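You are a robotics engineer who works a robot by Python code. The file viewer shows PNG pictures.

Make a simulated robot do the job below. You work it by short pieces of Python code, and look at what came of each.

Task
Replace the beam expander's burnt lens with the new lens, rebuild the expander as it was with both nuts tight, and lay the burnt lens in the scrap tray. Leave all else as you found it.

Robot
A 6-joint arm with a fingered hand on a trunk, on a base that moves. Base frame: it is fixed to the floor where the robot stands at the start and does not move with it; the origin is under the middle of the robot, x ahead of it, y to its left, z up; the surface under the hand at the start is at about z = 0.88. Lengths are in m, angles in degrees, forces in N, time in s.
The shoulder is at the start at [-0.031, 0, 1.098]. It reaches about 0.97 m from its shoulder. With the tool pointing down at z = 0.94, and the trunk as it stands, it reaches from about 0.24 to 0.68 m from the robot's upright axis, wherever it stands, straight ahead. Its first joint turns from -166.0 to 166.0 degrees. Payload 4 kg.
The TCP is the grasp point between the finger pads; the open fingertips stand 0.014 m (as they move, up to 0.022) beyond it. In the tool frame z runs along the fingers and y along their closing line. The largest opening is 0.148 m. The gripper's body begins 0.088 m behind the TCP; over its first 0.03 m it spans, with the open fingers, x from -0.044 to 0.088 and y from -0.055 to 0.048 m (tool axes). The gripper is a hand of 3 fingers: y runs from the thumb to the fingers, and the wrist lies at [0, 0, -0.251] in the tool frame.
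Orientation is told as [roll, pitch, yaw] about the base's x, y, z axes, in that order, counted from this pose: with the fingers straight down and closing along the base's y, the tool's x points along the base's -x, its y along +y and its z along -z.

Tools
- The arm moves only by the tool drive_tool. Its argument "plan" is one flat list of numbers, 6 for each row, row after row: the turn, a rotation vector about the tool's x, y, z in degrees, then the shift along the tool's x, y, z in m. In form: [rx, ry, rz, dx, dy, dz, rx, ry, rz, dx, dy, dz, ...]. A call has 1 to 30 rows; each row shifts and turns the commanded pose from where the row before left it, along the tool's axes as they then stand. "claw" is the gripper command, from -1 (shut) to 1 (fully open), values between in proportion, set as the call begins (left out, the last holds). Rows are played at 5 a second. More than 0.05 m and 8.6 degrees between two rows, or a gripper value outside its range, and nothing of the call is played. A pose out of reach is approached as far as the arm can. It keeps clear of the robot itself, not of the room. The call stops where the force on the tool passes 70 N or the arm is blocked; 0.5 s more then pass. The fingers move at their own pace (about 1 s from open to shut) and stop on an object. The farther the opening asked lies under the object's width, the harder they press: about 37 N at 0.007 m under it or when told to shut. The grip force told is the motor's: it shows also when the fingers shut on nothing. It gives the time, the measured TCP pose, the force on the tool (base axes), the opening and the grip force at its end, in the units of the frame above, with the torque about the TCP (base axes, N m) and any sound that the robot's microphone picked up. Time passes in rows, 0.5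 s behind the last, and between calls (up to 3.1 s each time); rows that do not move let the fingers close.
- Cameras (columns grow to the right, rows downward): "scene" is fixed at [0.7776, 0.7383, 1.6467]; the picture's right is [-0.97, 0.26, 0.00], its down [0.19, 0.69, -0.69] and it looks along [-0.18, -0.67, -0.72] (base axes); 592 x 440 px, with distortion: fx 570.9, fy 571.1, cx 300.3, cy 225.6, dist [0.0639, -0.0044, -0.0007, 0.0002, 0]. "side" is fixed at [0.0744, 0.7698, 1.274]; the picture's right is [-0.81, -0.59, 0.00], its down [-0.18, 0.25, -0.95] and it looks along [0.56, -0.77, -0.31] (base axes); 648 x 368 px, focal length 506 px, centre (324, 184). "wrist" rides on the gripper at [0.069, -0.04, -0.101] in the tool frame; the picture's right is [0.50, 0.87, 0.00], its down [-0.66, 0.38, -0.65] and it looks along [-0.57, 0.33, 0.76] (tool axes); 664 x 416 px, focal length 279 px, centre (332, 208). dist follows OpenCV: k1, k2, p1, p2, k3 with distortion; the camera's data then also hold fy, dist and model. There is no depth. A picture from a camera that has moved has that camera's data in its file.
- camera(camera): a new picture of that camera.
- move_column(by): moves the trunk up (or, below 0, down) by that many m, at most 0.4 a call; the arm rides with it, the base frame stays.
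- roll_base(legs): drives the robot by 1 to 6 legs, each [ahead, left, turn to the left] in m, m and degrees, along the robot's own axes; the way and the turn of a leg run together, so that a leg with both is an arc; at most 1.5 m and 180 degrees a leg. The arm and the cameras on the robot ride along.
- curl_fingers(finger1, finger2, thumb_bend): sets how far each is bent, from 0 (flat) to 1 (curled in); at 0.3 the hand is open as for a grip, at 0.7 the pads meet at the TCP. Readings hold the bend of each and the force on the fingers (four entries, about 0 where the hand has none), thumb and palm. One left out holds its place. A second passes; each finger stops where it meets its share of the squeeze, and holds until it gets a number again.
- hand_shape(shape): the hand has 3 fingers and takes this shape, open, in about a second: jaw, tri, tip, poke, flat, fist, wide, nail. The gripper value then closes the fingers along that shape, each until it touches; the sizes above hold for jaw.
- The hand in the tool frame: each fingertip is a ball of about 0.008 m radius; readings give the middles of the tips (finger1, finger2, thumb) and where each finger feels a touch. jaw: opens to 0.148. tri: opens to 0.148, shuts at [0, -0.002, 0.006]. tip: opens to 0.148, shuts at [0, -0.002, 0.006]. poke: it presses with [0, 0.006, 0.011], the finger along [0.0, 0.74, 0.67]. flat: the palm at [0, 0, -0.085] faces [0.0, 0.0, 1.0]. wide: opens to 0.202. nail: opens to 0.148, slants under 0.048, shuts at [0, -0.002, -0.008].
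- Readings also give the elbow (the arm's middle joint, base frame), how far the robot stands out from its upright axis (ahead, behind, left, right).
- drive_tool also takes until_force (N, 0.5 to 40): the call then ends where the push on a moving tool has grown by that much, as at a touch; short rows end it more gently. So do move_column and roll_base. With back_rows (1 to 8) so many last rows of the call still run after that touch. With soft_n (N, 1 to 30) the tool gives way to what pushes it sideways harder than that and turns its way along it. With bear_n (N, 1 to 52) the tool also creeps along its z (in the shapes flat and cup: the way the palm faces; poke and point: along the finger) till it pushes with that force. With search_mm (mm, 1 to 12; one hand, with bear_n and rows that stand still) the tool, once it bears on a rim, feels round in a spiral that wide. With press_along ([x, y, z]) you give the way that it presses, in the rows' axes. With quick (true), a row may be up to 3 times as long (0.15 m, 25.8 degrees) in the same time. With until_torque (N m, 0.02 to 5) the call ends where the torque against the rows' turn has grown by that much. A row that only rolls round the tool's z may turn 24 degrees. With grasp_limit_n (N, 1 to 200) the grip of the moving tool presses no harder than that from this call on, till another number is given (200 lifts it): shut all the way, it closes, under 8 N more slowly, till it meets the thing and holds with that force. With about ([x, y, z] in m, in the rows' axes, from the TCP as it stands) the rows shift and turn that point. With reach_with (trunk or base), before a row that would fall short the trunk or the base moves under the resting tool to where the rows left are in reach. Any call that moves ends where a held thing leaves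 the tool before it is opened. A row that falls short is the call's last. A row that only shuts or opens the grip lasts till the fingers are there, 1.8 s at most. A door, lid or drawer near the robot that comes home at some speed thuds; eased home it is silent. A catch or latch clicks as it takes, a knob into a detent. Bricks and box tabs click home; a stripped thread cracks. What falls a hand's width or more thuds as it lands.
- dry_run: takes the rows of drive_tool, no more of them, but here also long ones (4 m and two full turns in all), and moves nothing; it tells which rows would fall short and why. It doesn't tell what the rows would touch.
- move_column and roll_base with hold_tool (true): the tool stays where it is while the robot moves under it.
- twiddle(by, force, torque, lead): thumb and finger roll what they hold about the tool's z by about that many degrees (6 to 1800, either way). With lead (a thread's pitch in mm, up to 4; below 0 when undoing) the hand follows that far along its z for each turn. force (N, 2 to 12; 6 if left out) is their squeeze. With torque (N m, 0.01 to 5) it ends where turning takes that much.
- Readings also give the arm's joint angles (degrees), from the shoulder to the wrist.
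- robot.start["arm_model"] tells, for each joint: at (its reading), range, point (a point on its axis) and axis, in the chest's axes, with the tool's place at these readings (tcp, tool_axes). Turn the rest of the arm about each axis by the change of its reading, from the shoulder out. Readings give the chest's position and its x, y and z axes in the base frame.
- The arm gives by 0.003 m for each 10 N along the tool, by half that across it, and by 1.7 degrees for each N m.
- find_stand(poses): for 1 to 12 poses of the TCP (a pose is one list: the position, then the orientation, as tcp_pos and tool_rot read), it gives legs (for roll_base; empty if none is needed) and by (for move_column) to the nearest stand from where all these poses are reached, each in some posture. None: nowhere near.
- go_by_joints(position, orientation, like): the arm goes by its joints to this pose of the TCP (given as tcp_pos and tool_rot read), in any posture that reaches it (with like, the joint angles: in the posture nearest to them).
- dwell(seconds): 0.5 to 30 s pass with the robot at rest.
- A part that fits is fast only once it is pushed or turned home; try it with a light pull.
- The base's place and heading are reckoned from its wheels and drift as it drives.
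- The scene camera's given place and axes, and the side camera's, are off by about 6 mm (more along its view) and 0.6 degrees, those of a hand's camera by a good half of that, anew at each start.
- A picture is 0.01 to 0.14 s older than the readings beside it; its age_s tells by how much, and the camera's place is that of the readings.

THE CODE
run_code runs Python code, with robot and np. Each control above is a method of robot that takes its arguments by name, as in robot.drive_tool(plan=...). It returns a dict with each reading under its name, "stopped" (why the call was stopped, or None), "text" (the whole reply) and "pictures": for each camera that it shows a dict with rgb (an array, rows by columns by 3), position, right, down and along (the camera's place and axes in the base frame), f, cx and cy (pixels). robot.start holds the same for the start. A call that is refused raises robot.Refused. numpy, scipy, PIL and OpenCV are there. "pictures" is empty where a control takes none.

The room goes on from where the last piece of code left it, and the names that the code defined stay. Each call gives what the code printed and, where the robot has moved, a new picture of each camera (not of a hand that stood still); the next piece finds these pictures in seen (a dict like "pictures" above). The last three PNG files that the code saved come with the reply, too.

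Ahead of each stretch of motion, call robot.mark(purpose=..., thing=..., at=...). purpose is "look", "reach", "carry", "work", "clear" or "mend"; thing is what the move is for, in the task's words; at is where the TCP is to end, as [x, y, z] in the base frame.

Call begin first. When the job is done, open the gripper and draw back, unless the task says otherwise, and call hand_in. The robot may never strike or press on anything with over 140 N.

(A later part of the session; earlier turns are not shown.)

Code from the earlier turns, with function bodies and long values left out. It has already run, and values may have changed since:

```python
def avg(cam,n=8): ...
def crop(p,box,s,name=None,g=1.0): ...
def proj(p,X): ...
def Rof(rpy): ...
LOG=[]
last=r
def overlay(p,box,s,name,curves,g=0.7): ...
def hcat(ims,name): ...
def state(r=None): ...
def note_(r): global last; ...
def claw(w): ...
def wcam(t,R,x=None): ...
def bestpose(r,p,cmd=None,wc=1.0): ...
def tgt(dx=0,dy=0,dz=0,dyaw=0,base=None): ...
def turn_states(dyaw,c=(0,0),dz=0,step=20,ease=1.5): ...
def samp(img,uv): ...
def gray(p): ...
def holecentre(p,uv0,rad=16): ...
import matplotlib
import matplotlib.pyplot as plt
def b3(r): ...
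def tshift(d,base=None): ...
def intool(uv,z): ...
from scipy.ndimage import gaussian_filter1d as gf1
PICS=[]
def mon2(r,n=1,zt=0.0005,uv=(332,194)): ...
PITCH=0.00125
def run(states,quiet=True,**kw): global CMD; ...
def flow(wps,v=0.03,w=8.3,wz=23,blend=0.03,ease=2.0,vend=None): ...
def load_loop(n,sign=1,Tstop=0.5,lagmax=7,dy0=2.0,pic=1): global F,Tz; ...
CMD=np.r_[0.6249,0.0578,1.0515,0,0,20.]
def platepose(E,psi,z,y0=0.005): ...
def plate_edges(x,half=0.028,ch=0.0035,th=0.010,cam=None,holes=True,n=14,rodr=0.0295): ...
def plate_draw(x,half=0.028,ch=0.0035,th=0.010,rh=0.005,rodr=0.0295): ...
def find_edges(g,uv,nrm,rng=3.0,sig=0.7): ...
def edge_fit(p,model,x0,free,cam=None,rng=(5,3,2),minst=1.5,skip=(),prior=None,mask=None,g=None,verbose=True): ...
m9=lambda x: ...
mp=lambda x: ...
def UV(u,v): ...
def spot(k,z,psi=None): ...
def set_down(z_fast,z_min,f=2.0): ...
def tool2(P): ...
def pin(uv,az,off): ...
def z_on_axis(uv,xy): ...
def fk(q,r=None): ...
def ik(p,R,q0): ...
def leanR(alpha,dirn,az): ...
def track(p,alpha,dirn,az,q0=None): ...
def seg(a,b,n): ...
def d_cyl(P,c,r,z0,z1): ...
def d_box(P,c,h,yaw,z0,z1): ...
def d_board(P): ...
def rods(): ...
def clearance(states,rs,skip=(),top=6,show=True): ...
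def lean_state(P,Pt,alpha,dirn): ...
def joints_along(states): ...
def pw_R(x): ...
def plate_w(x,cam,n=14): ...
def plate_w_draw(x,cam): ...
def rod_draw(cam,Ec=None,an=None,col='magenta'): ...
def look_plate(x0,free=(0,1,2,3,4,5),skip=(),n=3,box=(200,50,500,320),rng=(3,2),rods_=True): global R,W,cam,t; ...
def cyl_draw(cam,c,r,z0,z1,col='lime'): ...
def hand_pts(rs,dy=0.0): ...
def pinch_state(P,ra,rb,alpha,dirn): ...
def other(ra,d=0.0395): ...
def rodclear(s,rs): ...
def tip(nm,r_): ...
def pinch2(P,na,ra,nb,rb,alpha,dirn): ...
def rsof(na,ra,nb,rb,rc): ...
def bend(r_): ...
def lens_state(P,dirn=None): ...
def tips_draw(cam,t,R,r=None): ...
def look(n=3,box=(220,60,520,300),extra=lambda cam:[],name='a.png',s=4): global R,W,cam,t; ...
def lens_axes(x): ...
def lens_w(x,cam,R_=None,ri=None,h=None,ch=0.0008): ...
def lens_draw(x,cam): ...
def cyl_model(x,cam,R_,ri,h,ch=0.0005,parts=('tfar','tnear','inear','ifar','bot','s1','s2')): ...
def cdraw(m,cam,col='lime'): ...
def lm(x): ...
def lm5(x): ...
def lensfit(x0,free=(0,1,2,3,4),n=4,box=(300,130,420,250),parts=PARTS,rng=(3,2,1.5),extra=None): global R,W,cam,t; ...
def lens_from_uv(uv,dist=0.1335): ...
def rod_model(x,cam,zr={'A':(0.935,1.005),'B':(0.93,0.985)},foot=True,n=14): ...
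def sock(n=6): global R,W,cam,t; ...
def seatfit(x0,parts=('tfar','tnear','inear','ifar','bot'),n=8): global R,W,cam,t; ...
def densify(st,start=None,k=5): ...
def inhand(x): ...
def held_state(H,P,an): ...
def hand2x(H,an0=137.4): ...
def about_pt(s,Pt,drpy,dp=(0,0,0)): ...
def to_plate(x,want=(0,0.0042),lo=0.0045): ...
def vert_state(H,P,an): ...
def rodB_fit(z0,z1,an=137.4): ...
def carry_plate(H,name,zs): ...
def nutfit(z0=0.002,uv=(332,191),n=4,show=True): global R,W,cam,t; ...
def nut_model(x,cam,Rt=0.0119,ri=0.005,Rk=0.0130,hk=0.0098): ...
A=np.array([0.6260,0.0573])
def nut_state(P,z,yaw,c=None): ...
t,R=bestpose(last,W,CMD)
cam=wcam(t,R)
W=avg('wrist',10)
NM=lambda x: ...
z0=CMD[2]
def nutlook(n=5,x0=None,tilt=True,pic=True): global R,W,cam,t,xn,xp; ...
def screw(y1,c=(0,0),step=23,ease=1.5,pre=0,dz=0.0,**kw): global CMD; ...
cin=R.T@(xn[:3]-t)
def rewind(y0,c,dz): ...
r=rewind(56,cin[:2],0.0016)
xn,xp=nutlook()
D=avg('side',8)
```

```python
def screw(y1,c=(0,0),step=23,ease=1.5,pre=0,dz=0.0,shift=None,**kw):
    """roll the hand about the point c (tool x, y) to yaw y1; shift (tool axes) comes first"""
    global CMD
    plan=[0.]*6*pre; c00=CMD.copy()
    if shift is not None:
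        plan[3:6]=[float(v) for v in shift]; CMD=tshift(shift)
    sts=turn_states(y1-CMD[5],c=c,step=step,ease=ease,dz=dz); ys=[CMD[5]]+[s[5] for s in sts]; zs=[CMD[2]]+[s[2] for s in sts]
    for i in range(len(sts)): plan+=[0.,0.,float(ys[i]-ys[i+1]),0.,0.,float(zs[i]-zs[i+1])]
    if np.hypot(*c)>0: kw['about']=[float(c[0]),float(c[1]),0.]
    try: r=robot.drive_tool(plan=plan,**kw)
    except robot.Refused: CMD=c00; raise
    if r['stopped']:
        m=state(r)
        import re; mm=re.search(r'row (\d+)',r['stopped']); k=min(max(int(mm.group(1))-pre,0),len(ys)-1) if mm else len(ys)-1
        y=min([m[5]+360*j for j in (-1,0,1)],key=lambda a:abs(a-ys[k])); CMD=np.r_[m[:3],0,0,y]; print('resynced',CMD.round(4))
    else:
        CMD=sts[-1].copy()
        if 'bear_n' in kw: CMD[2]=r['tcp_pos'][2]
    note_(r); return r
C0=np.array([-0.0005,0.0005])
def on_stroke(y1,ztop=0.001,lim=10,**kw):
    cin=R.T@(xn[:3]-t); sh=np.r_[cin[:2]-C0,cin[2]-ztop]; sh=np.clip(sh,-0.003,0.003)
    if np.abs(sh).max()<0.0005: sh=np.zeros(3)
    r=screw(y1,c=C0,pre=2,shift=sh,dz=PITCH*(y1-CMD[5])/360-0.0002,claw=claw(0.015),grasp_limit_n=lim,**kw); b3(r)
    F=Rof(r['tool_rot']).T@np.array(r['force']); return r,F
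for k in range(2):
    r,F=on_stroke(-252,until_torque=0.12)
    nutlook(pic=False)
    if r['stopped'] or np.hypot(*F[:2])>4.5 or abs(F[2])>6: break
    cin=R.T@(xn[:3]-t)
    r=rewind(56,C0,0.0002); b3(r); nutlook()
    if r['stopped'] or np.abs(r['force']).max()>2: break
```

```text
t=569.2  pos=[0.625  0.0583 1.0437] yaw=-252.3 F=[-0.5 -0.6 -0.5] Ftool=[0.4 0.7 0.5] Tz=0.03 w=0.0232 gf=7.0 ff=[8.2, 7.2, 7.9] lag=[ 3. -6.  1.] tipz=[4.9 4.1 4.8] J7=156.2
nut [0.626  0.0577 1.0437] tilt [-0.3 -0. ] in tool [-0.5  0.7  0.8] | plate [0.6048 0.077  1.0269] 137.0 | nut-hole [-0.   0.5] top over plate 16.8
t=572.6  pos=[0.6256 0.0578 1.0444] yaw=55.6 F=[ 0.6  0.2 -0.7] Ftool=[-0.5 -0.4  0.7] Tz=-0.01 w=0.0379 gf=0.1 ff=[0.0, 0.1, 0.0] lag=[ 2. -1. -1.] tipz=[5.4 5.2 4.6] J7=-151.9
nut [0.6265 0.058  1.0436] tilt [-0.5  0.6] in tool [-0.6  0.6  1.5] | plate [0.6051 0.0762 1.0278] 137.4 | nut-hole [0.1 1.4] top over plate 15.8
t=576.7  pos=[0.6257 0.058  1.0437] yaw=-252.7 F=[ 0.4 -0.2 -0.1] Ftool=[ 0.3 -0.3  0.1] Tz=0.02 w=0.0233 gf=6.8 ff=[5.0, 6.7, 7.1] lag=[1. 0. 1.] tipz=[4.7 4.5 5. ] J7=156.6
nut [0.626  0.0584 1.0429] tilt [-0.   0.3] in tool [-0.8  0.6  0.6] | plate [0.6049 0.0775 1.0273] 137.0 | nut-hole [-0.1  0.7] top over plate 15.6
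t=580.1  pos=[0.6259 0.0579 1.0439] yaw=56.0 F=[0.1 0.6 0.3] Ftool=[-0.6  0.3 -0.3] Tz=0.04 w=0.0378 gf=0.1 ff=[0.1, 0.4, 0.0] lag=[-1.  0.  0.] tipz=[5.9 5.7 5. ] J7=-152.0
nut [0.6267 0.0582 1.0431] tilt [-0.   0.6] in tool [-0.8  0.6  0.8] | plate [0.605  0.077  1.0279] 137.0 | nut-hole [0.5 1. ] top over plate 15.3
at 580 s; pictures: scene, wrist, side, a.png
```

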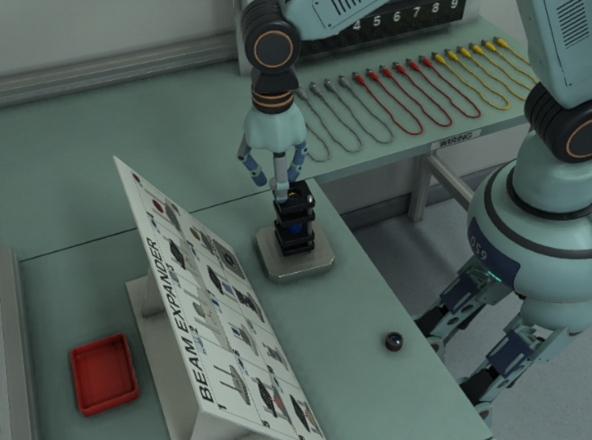

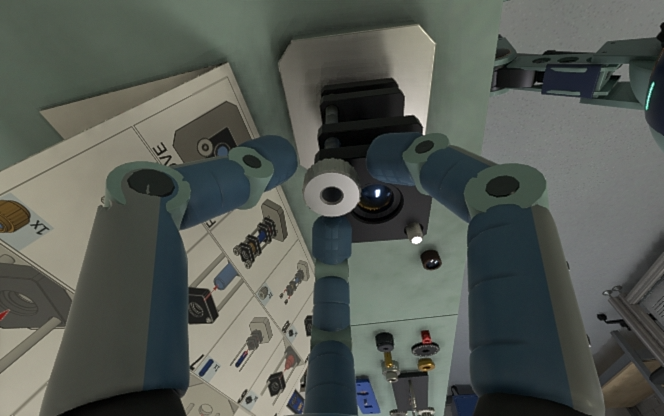

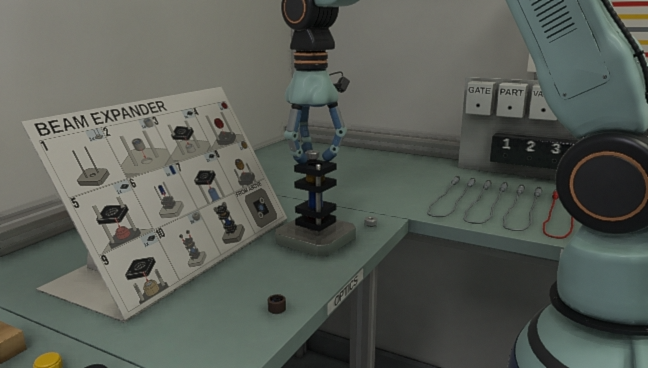

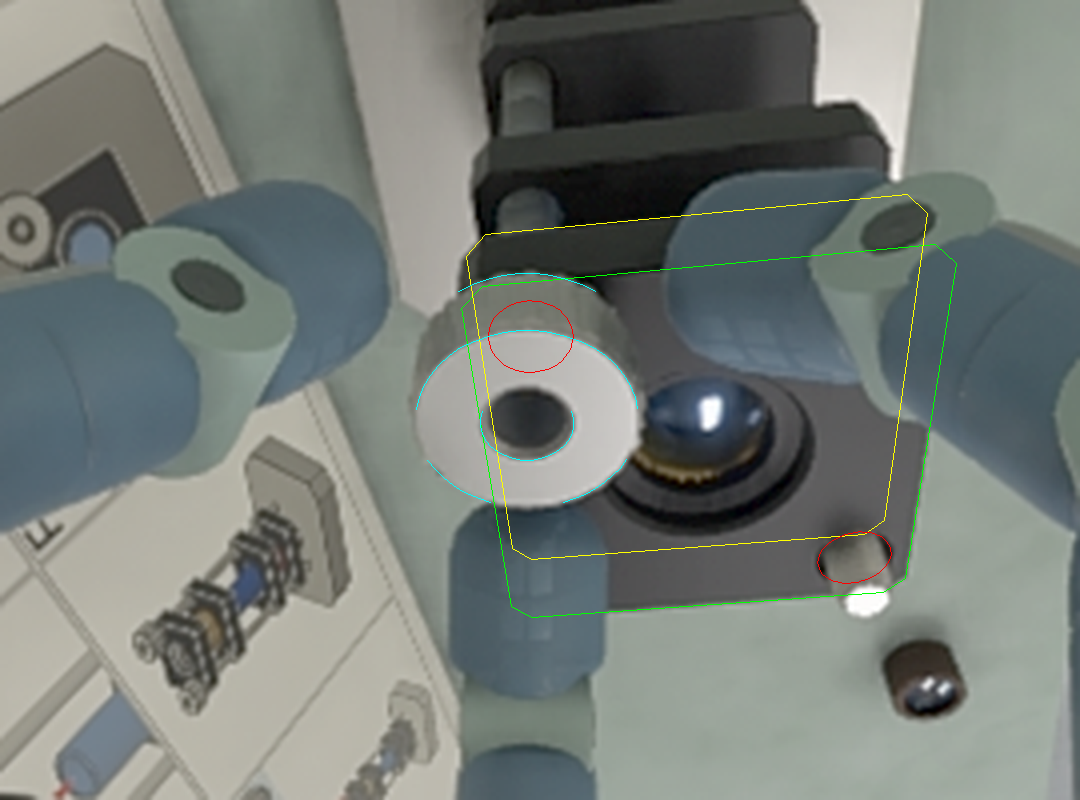

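```python
print([(round(p[0],1),p[1]) for p in PICS if p[0]<240])
def oldfit(tm,which,an0=137.5):
    tt,yaw,Wp=min(PICS,key=lambda p:abs(p[0]-tm)); r_=min(LOG,key=lambda r:abs(r['time']-tt))
    t_,R_=bestpose(r_,Wp); cam_=wcam(t_,R_)
    uvc,ax=holecentre(Wp,(332,193),17); c=intool(uvc,0.001)
    NM=lambda x:nut_model(x[:5],cam_,0.0120,0.00505,0.0129,0.0098)
    xn_=edge_fit(Wp,NM,[*(t_+R_@c),0,0],[0,1,2],cam=cam_,rng=(2,1.5),minst=1.0,verbose=False)
    best=None
    for an in np.arange(128,146,2.0):
        u=np.array([np.cos(np.radians(an)),np.sin(np.radians(an))]); E0=xn_[:2]+(0.029*u if which=='A' else -0.029*u)
        x=edge_fit(Wp,lambda x:plate_w(x,cam_),[*E0,xn_[2]-0.0138,0,0,an],[0,1,2,5],cam=cam_,rng=(3,2,1.5),verbose=False)
        u=np.array([np.cos(np.radians(x[5])),np.sin(np.radians(x[5]))]); h=x[:2]+(-0.029*u if which=='A' else 0.029*u)
        # score: edge strength along the model
        g=gray(Wp); sc=0
        for nm,P in plate_w(x,cam_):
            uv=proj(cam_,P); tn=np.gradient(uv,axis=0); nr=np.c_[-tn[:,1],tn[:,0]]; nr/=np.linalg.norm(nr,axis=1)[:,None]
            sc+=np.minimum(np.abs(samp(g,uv+nr*0.8)-samp(g,uv-nr*0.8)),12).sum()
        sc-=np.linalg.norm(h-xn_[:2])*1000*20
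        if best is None or sc>best[0]: best=(sc,x,h)
    sc,x,h=best
    print(tt,yaw,'nut in tool',(R_.T@(xn_[:3]-t_)*1000).round(1),'tcp over plate %.1f'%((t_[2]-x[2])*1000),'top over plate %.1f'%((xn_[2]-x[2])*1000),'nut-hole',((xn_[:2]-h)*1000).round(1),'ang %.1f'%x[5],'ff',[r_['finger forces'][i] for i in (0,1,4)],'tipz',np.array(r_['fingertips'])[:,2]*1000)
    return overlay(Wp,(220,100,450,290),3,None,plate_w_draw(x,cam_)+cdraw(NM(xn_),cam_,'cyan'),0.6)
ims=[]
for tm,wh in ((121.2,'B'),(126.2,'B'),(133.3,'B'),(139.0,'B'),(146.1,'B'),(213.3,'A'),(219.4,'A'),(224.6,'A')):
    try: ims.append(oldfit(tm,wh))
    except Exception as e: print(tm,e)
hcat(ims[1:4:2],'a.png'); hcat(ims[5:7],'b.png')
```

```text
[(132.3, 22.0), (133.3, 22.0), (133.8, 22.0), (134.7, 22.0), (135.4, 22.0), (136.1, 25.0), (136.8, 27.9), (137.5, 30.1), (137.8, 30.1), (138.4, 30.0), (139.0, 29.9), (139.5, 31.6), (140.8, 33.8), (141.5, 35.9), (142.2, 37.5), (142.8, 39.5), (143.2, 41.5), (143.6, 43.7), (144.0, 45.7), (144.7, 51.5), (145.3, 57.8), (146.1, 63.9), (146.8, 69.8), (147.6, 76.0), (153.3, 109.4), (154.3, 109.7), (155.7, 125.5), (156.8, 149.3), (158.3, -165.2), (160.0, -95.3), (162.5, 76.3), (166.2, 110.0), (170.6, 76.1), (174.2, 110.2), (179.0, 76.3), (180.9, 76.6), (184.5, 113.9), (189.2, 68.4), (192.9, 113.8), (197.0, 68.2), (197.7, 67.9), (201.6, -59.8), (203.6, -59.5), (211.5, 110.0), (213.3, 110.0), (214.6, 125.8), (215.9, 149.8), (217.7, 150.1), (219.4, 150.1), (220.0, 150.1), (220.5, 151.9), (220.9, 153.8), (221.4, 156.0), (222.0, 156.9), (222.5, 157.7), (222.8, 158.5), (223.2, 160.8), (223.9, 161.7), (224.6, 162.8), (225.9, 164.1), (228.3, 164.3), (230.4, 109.6), (231.3, 109.7), (232.5, 109.7), (234.7, 125.6), (235.9, 145.9), (239.0, 58.0)]
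132.3 22.0 nut in tool [-0.6 -0.2  2.6] tcp over plate 16.2 top over plate 13.6 nut-hole [1.  1.7] ang 143.6 ff [0.0, 0.1, 0.1] tipz [5.2 5.2 5.8]
132.3 22.0 nut in tool [-0.6 -0.2  2.6] tcp over plate 16.2 top over plate 13.6 nut-hole [1.  1.7] ang 143.6 ff [0.0, 0.1, 0.1] tipz [5.2 5.2 5.8]
133.3 22.0 nut in tool [-1.8  0.2  2.2] tcp over plate 16.0 top over plate 13.7 nut-hole [0.8 1.3] ang 143.1 ff [6.8, 8.5, 10.2] tipz [4.3 6.  5.4]
139.0 29.9 nut in tool [-2.3  0.5  1.8] tcp over plate 14.2 top over plate 12.4 nut-hole [1.1 1.8] ang 142.6 ff [32.9, 33.8, 38.7] tipz [4.8 4.9 4.7]
146.1 63.9 nut in tool [-1.  -0.   1.5] tcp over plate 15.1 top over plate 13.6 nut-hole [0.4 1.9] ang 143.5 ff [35.7, 33.4, 38.0] tipz [5.1 4.9 5.3]
213.3 110.0 nut in tool [-1.2  0.7  2.7] tcp over plate 13.3 top over plate 10.6 nut-hole [-2.1  1.1] ang 143.7 ff [7.9, 7.9, 7.4] tipz [4.3 5.3 5.2]
219.4 150.1 nut in tool [-1.9  1.5  2.4] tcp over plate 12.6 top over plate 10.3 nut-hole [-2.8 -0.3] ang 144.1 ff [33.6, 35.3, 35.5] tipz [6.  5.9 5.5]
224.6 162.8 nut in tool [-2.2  1.6  2.5] tcp over plate 12.6 top over plate 10.0 nut-hole [-2.7 -0.5] ang 144.0 ff [37.4, 36.0, 34.4] tipz [6.4 6.4 5.5]
at 580 s; pictures: a.png, b.png
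```

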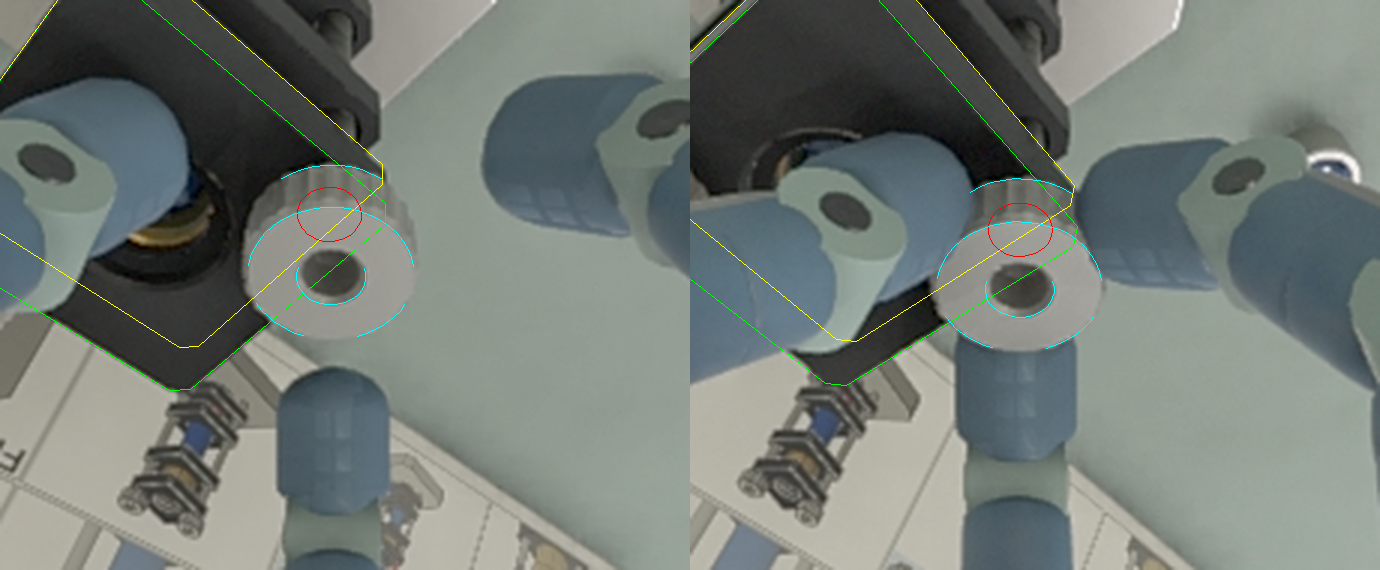

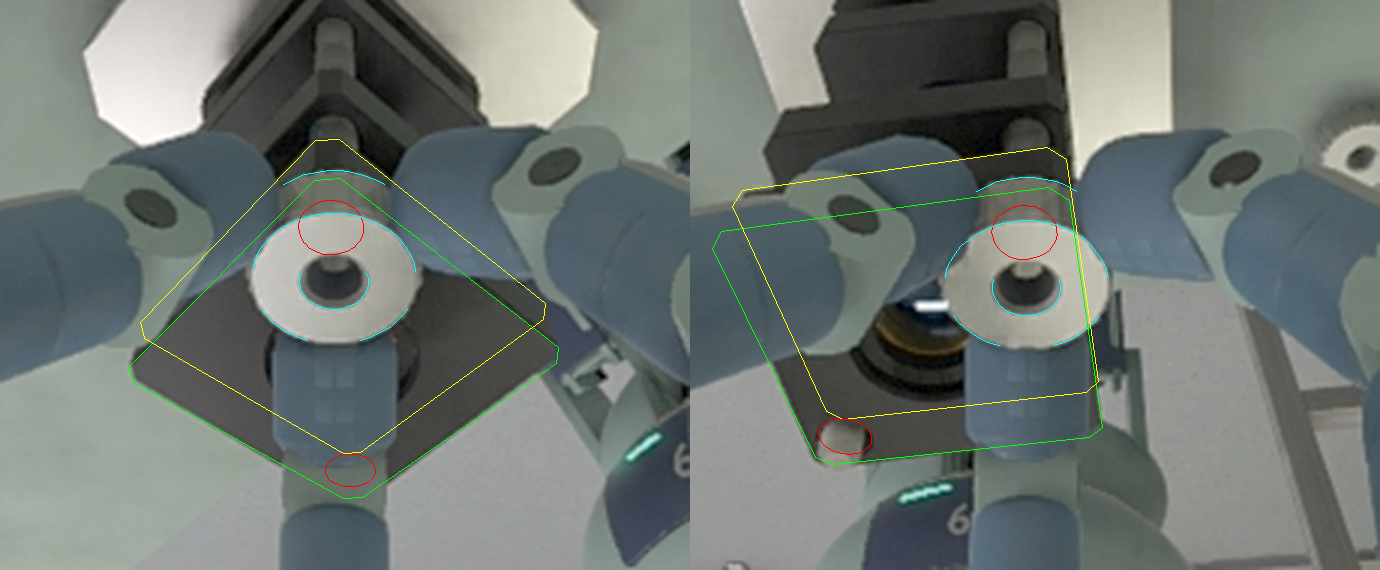

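```python
r,F=on_stroke(-252,ztop=0.0017,until_torque=0.10)
nutlook()
print(last['text'])
D=avg('side',8); crop(D,(285,125,350,190),14,'b.png',0.7)
```

```text
t=584.4  pos=[0.6259 0.0585 1.0435] yaw=-252.6 F=[-3.1 -0.3  0.5] Ftool=[-0.6  3.1 -0.5] Tz=0.02 w=0.028 gf=8.7 ff=[6.3, 5.5, 3.4] lag=[ 0. -4. -2.] tipz=[5.1 3.7 4. ] J7=156.8
nut [0.626  0.0581 1.0418] tilt [0.  0.5] in tool [-0.3  0.9  1.2] | plate [0.6048 0.0772 1.0272] 137.4 | nut-hole [-0.2  0.5] top over plate 14.6
time: 584.4
tcp_pos: [0.6259, 0.0585, 1.0435]
tool_rot: [0.4, 0.0, 107.4]
force: [-3.1, -0.3, 0.5]
torque: [-0.03, 0.01, 0.02]
width: 0.028
gripper_force: 8.7
shape: tip
bend: [0.64, 0.65, 0.63]
finger forces: [6.3, 5.5, 0.0, 0.1, 3.4, 0.0]
fingertips: [[0.0172, 0.0101, 0.0051], [-0.0154, 0.0103, 0.0037], [-0.0006, -0.0178, 0.004]]
touch: [[0.0116, 0.0071, 0.0049], [-0.0101, 0.0066, 0.0042], [0.0002, -0.012, 0.0041]]
joint angles: [13.6, 13.7, 0.0, 97.2, 2.2, 60.8, 156.8]
elbow: [0.3092, 0.0915, 1.4315]
joints allow a turn about the tool's z of: [10.0, -330.0]
trunk travel left (down, up): [-0.25, 0.067]
robot x, y, heading: [0.1626, 0.097, 8.6]
stands out: [0.524, 0.293, 0.343, 0.26]
chest position: [0.1026, 0.0876, 1.1025]
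chest axes: [[0.9769, 0.1483, -0.154], [-0.15, 0.9887, 0.0002], [0.1523, 0.0229, 0.9881]]
at 584 s; pictures: scene, wrist, side, a.png, b.png
```

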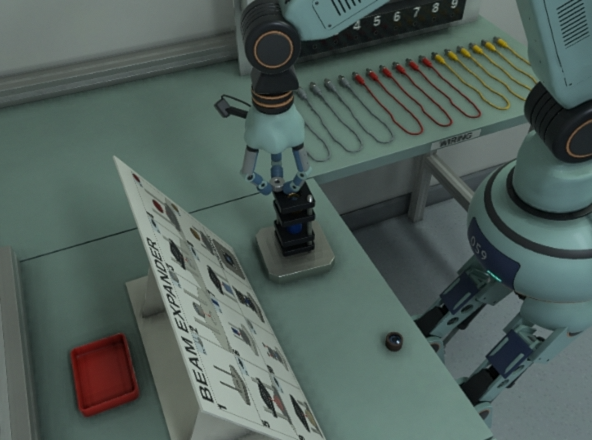

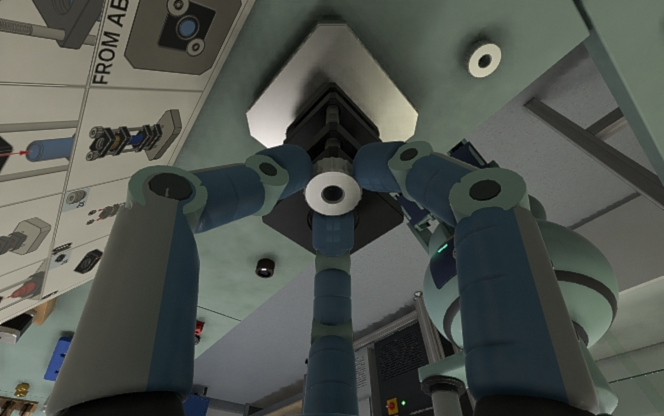

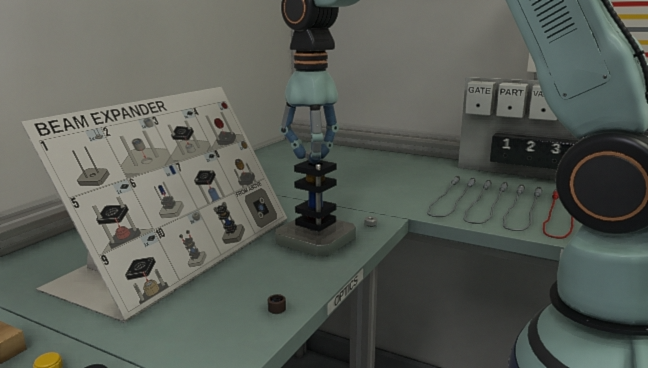

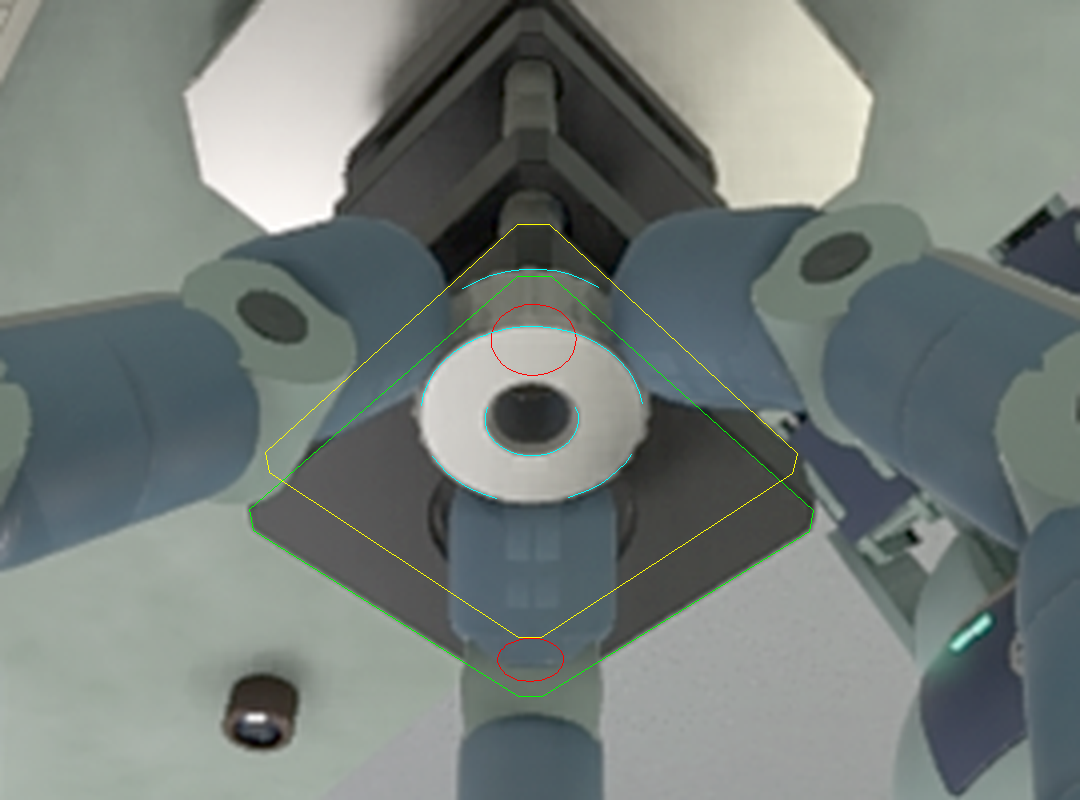

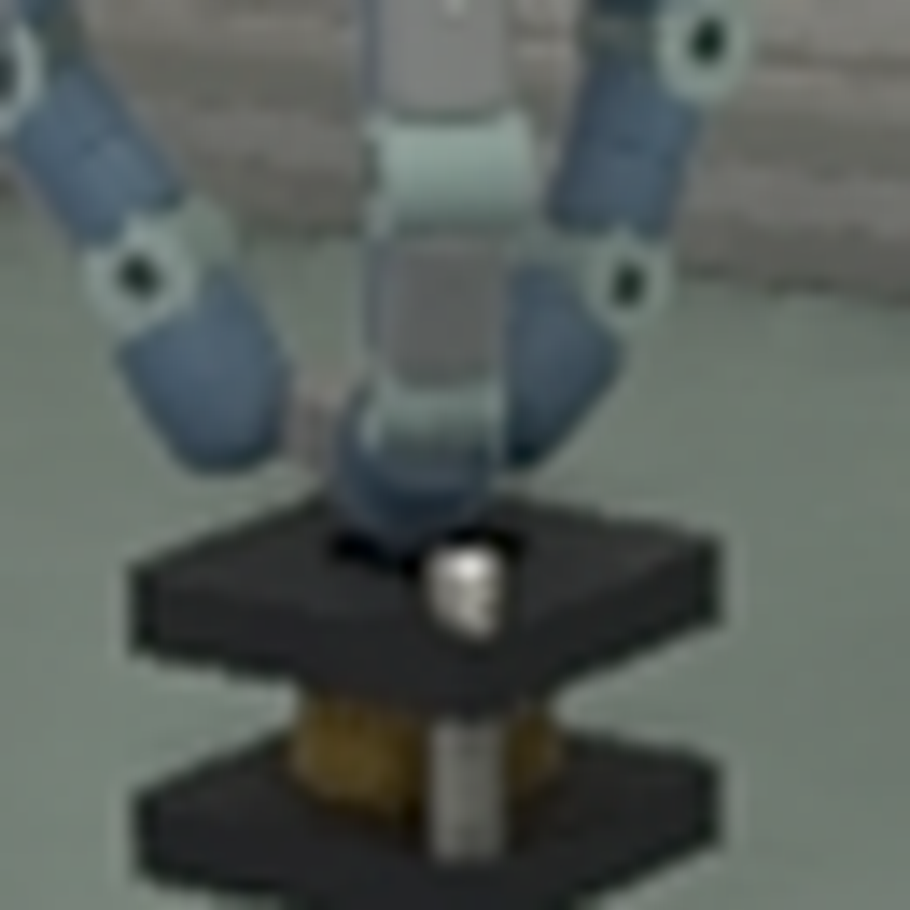

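```python
r=rewind(56,C0,0.0010); b3(r); nutlook(pic=False)
if not r['stopped'] and np.abs(r['force']).max()<2:
    cin=R.T@(xn[:3]-t); print('tcp over plate',(t[2]-xp[2])*1000)
    r,F=on_stroke(-252,ztop=0.0023,until_torque=0.10,step=16,lim=12)
    nutlook()
    print(last['text'])
    D=avg('side',8); crop(D,(285,125,350,190),14,'b.png',0.7)
```

```text
t=587.8  pos=[0.6257 0.057  1.0439] yaw=55.8 F=[ 0.2 -0.8  0.1] Ftool=[ 0.5 -0.6 -0.1] Tz=0.01 w=0.0379 gf=0.0 ff=[0.0, 0.0, 0.0] lag=[1. 1. 0.] tipz=[5.8 4.5 5.4] J7=-151.6
nut [0.6265 0.0584 1.042 ] tilt [-0.   0.5] in tool [-1.1  1.   2.5] | plate [0.6048 0.077  1.0278] 137.0 | nut-hole [0.5 1.2] top over plate 14.1
tcp over plate 16.62560484037123
t=593.3  pos=[0.6264 0.0587 1.0416] yaw=-252.4 F=[-2.2  0.2  0. ] Ftool=[-0.9  2.   0. ] Tz=0.04 w=0.0229 gf=12.3 ff=[10.1, 9.2, 9.3] lag=[ 3. -3.  1.] tipz=[5.  6.  5.4] J7=156.5
nut [0.6259 0.058  1.0402] tilt [0.1 0.4] in tool [-0.2  1.5  1.9] | plate [0.6055 0.077  1.0289] 140.3 | nut-hole [-1.9 -0.4] top over plate 11.3
time: 593.3
tcp_pos: [0.6264, 0.0587, 1.0416]
tool_rot: [0.4, 0.1, 107.6]
force: [-2.2, 0.2, 0.0]
torque: [-0.04, 0.01, 0.04]
width: 0.0229
gripper_force: 12.3
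shape: tip
bend: [0.64, 0.65, 0.64]
finger forces: [10.1, 9.2, 0.0, 0.0, 9.3, 0.0]
fingertips: [[0.0157, 0.0102, 0.005], [-0.0156, 0.0103, 0.006], [0.0003, -0.0162, 0.0054]]
touch: [[0.0119, 0.0068, 0.0044], [-0.0108, 0.0073, 0.0048], [0.0013, -0.0125, 0.0053]]
joint angles: [13.6, 13.9, 0.0, 97.0, 2.2, 60.9, 156.5]
elbow: [0.3088, 0.0915, 1.4292]
joints allow a turn about the tool's z of: [10.0, -330.0]
trunk travel left (down, up): [-0.25, 0.067]
robot x, y, heading: [0.1627, 0.097, 8.6]
stands out: [0.526, 0.293, 0.343, 0.26]
chest position: [0.1025, 0.088, 1.1025]
chest axes: [[0.9769, 0.1483, -0.1539], [-0.1501, 0.9887, -0.0001], [0.1522, 0.0232, 0.9881]]
at 593 s; pictures: scene, wrist, side, a.png, b.png
```

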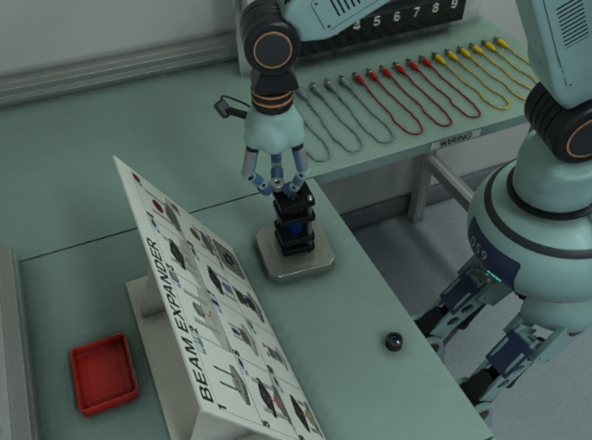

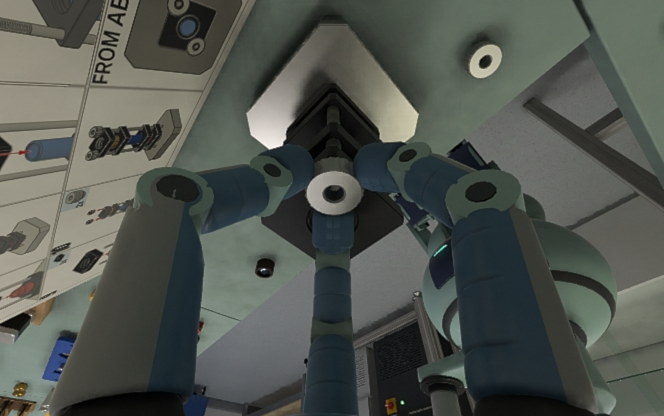

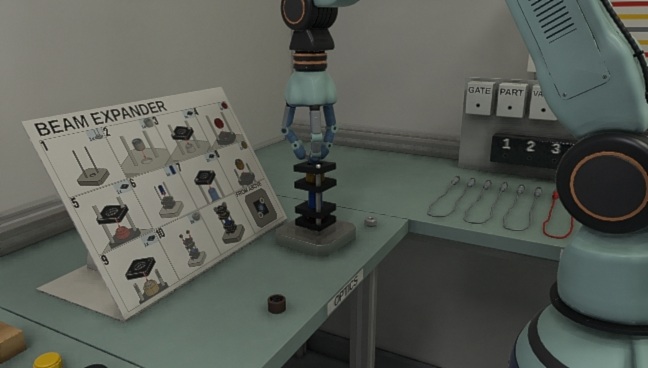

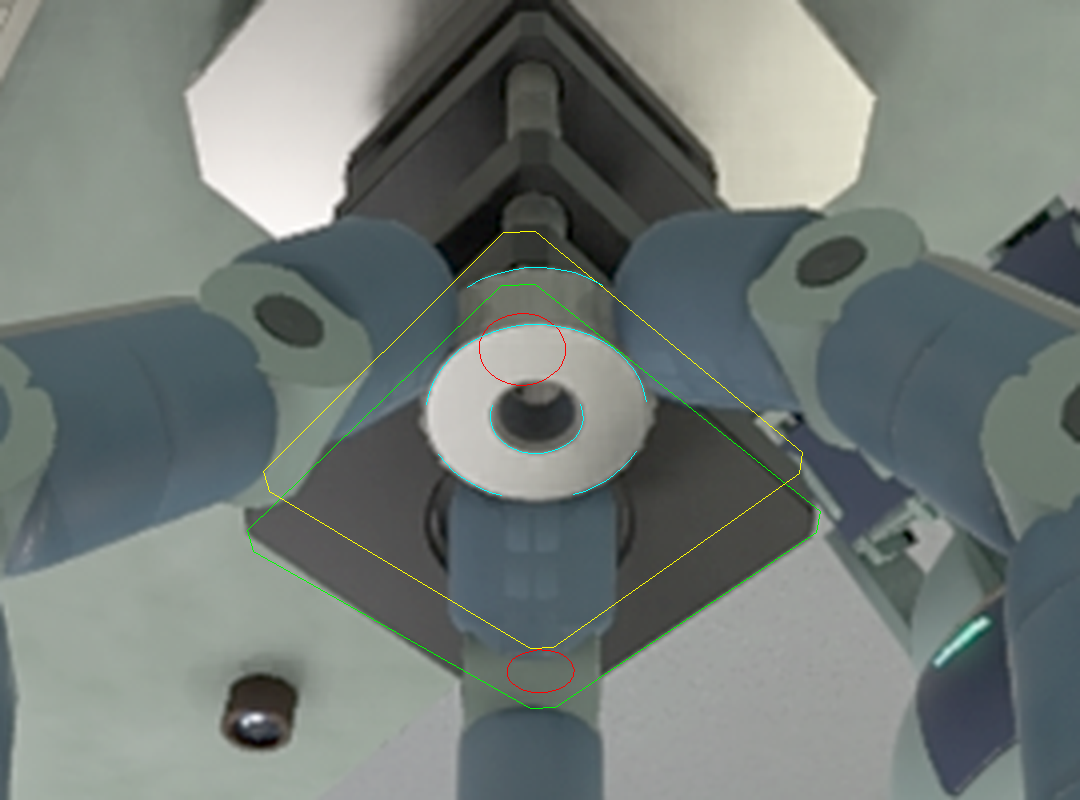

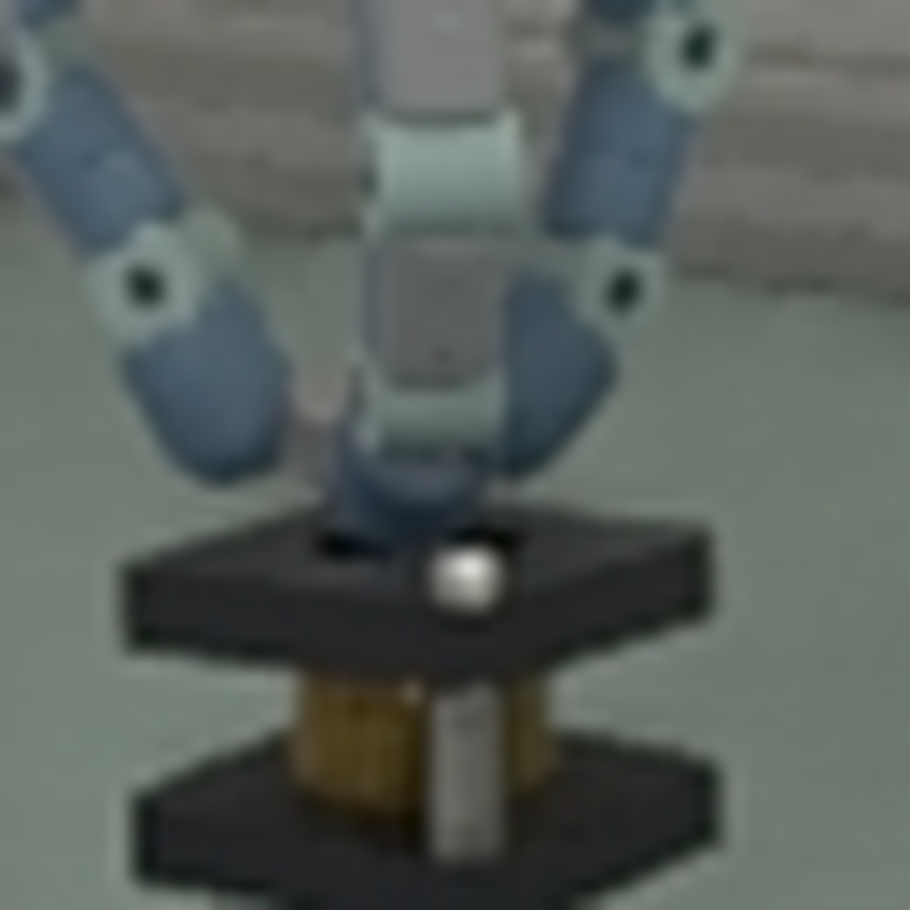

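```python
W=avg('wrist',14)
Wo=min(PICS,key=lambda p:abs(p[0]-213.3))[2]; Wo2=min(PICS,key=lambda p:abs(p[0]-211.5))[2]; Wo3=min(PICS,key=lambda p:abs(p[0]-232.5))[2]
ims=[]
for P_ in (Wo2,Wo,Wo3,W):
    uvc,ax=holecentre(P_,(332,192),17); print(uvc,ax)
    u0,v0=int(round(uvc[0])),int(round(uvc[1]))
    ims.append(crop(P_,(u0-16,v0-16,u0+16,v0+16),12,None,0.8))
hcat(ims,'a.png')
def prof(P_):
    uvc,ax=holecentre(P_,(332,192),17); g=gray(P_); vs=np.arange(-13,13,0.25)
    return vs,np.mean([samp(g,np.c_[np.full(len(vs),uvc[0]+du),uvc[1]+vs]) for du in (-1,0,1,2)],0)
import matplotlib; matplotlib.use('Agg'); import matplotlib.pyplot as plt
plt.figure(figsize=(10,6))
for P_,nm in ((Wo2,'211 tight'),(Wo,'213 tight'),(Wo3,'232 after pop'),(W,'now')):
    vs,p=prof(P_); plt.plot(vs,p,label=nm)
plt.legend(); plt.grid(); plt.savefig('b.png')
```

```text
[330.3973 191.8251] (18.98678970336914, 23.844322204589844)
[331.2133 193.7802] (18.911977767944336, 23.770343780517578)
[331.7597 195.0421] (19.302568435668945, 24.072786331176758)
[334.1328 194.1884] (19.120540618896484, 23.993732452392578)
Traceback (most recent call last):
  File "code229", line 12, in <module>
    import matplotlib; matplotlib.use('Agg'); import matplotlib.pyplot as plt
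    ^^^^^^^^^^^^^^^^^
ModuleNotFoundError: No module named 'matplotlib'
at 593 s; pictures: a.png
```

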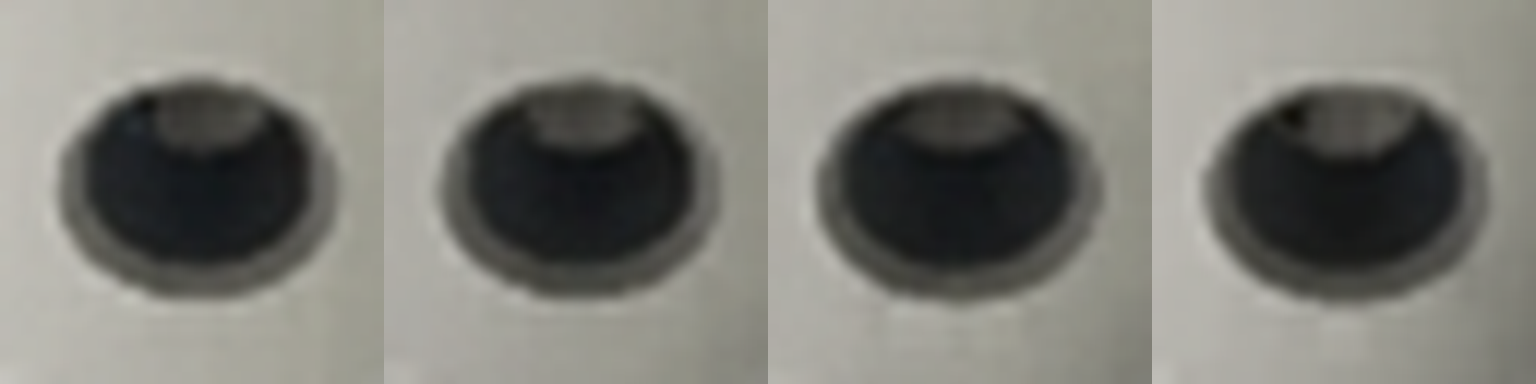

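```python
def tipedge(P_,uv=(332,193),verbose=False):
    uvc,ax=holecentre(P_,uv,17); g=gray(P_); vs=np.arange(-13,13,0.1)
    p=np.mean([samp(g,np.c_[np.full(len(vs),uvc[0]+du),uvc[1]+vs]) for du in (-1,0,1,2)],0)
    d=gf1(p,4,order=1)
    def pk(lo,hi,sg):
        m=(vs>lo)&(vs<hi); w=np.clip(sg*d[m],0,None); i=np.argmax(w); k=slice(max(0,i-8),i+9); return (vs[m][k]*w[k]).sum()/w[k].sum()
    e=pk(-6,0,-1); far=pk(7.8,11,1); inn=pk(4.5,7.8,1)
    return round(e,2),round(inn,2),round(far,2),round(e-inn,2),round(e-far,2)
for tm in (211.5,213.3,214.6,215.9,217.7,219.4,224.6,230.4,231.3,232.5,234.7,235.9):
    p=min(PICS,key=lambda p:abs(p[0]-tm))
    try: print(p[0],p[1],tipedge(p[2]))
    except Exception as e: print(tm,e)
print('now',tipedge(W))
```

```text
211.5 110.0 (np.float64(-3.5), np.float64(6.3), np.float64(9.11), np.float64(-9.8), np.float64(-12.61))
213.3 110.0 (np.float64(-3.49), np.float64(6.19), np.float64(9.11), np.float64(-9.68), np.float64(-12.6))
214.6 125.8 (np.float64(-3.7), np.float64(6.27), np.float64(9.01), np.float64(-9.97), np.float64(-12.71))
215.9 149.8 (np.float64(-4.08), np.float64(7.61), np.float64(8.6), np.float64(-11.7), np.float64(-12.68))
217.7 150.1 (np.float64(-3.5), np.float64(6.0), np.float64(8.9), np.float64(-9.51), np.float64(-12.41))
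219.4 150.1 (np.float64(-3.98), np.float64(5.7), np.float64(8.63), np.float64(-9.68), np.float64(-12.61))
224.6 162.8 (np.float64(-3.71), np.float64(6.17), np.float64(9.11), np.float64(-9.88), np.float64(-12.81))
230.4 109.6 (np.float64(-4.18), np.float64(6.58), np.float64(9.61), np.float64(-10.76), np.float64(-13.8))
231.3 109.7 (np.float64(-3.6), np.float64(6.5), np.float64(9.38), np.float64(-10.1), np.float64(-12.99))
232.5 109.7 (np.float64(-3.79), np.float64(6.48), np.float64(9.2), np.float64(-10.27), np.float64(-12.98))
234.7 125.6 (np.float64(-4.09), np.float64(6.47), np.float64(9.38), np.float64(-10.55), np.float64(-13.47))
235.9 145.9 (np.float64(-4.37), np.float64(6.09), np.float64(9.0), np.float64(-10.46), np.float64(-13.37))
now (np.float64(-3.31), np.float64(6.4), np.float64(9.12), np.float64(-9.71), np.float64(-12.44))
at 593 s; pictures: none, as the robot has not moved
```

```python
r=rewind(-100,C0,0.0017); b3(r); nutlook(pic=False)
if not r['stopped'] and np.abs(r['force']).max()<2.5:
    r,F=on_stroke(-200,ztop=0.0019,until_torque=0.10,step=7,lim=15)
    mon2(r,3,0.0019,(332,193))
    nutlook()
    print(last['text'])
    D=avg('side',8); crop(D,(285,125,350,190),14,'b.png',0.7)
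```

```text
t=595.3  pos=[0.6246 0.0602 1.0433] yaw=-100.2 F=[ 0.6 -0.7  0.1] Ftool=[-0.6  0.7 -0.1] Tz=0.01 w=0.0374 gf=0.1 ff=[0.0, 0.0, 0.0] lag=[-1. -1. -1.] tipz=[6.2 5.1 4.6] J7=4.5
nut [0.6261 0.057  1.0411] tilt [0.3 1.4] in tool [-3.1  0.6  2.9] | plate [0.6047 0.0772 1.0289] 138.2 | nut-hole [-0.2 -0.9] top over plate 12.2
t=599.7  pos=[0.6269 0.0579 1.0429] yaw=-200.2 F=[ 1.   0.1 -0.2] Ftool=[ 0.9 -0.4  0.2] Tz=0.05 w=0.0269 gf=15.7 ff=[11.4, 11.7, 10.7] lag=[0. 2. 1.] tipz=[4.1 5.6 3.3] J7=104.0
t=599.7  yaw=159.8 T=-0.05 F=[ 0.9 -0.4  0.2] f=[11. 12. 11.] w=26.9 gf=15.7 lag=[0. 2. 1.] r=[17.7 17.8 17.7] z=[4.1 5.6 3.3] c=[-1.2  0.7] nut=11.3(0.013) 9.1(0.015)
nut [0.6257 0.0573 1.0407] tilt [ 0.6 -0.4] in tool [-1.6  0.9  2.3] | plate [0.6081 0.0778 1.0329] 140.5 | nut-hole [-4.8 -2. ] top over plate 7.7
time: 599.7
tcp_pos: [0.6269, 0.0579, 1.0429]
tool_rot: [0.0, -0.1, 159.8]
force: [1.0, 0.1, -0.2]
torque: [0.03, -0.03, 0.05]
width: 0.0269
gripper_force: 15.7
shape: tip
bend: [0.65, 0.65, 0.63]
finger forces: [11.4, 11.7, 0.1, 0.0, 10.7, 0.0]
fingertips: [[0.0153, 0.0089, 0.0041], [-0.0157, 0.0083, 0.0056], [0.0003, -0.0177, 0.0033]]
touch: [[0.0111, 0.007, 0.0035], [-0.0118, 0.0075, 0.0051], [0.0009, -0.0123, 0.0036]]
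joint angles: [13.7, 13.6, 0.0, 97.3, 2.4, 60.5, 104.0]
elbow: [0.3087, 0.0908, 1.4294]
joints allow a turn about the tool's z of: [60.0, -270.0]
trunk travel left (down, up): [-0.25, 0.067]
robot x, y, heading: [0.1627, 0.097, 8.6]
stands out: [0.562, 0.293, 0.343, 0.26]
chest position: [0.1029, 0.088, 1.1026]
chest axes: [[0.9768, 0.1483, -0.1543], [-0.1501, 0.9887, 0.0], [0.1526, 0.0232, 0.988]]
at 600 s; pictures: scene, wrist, side, a.png, b.png
```

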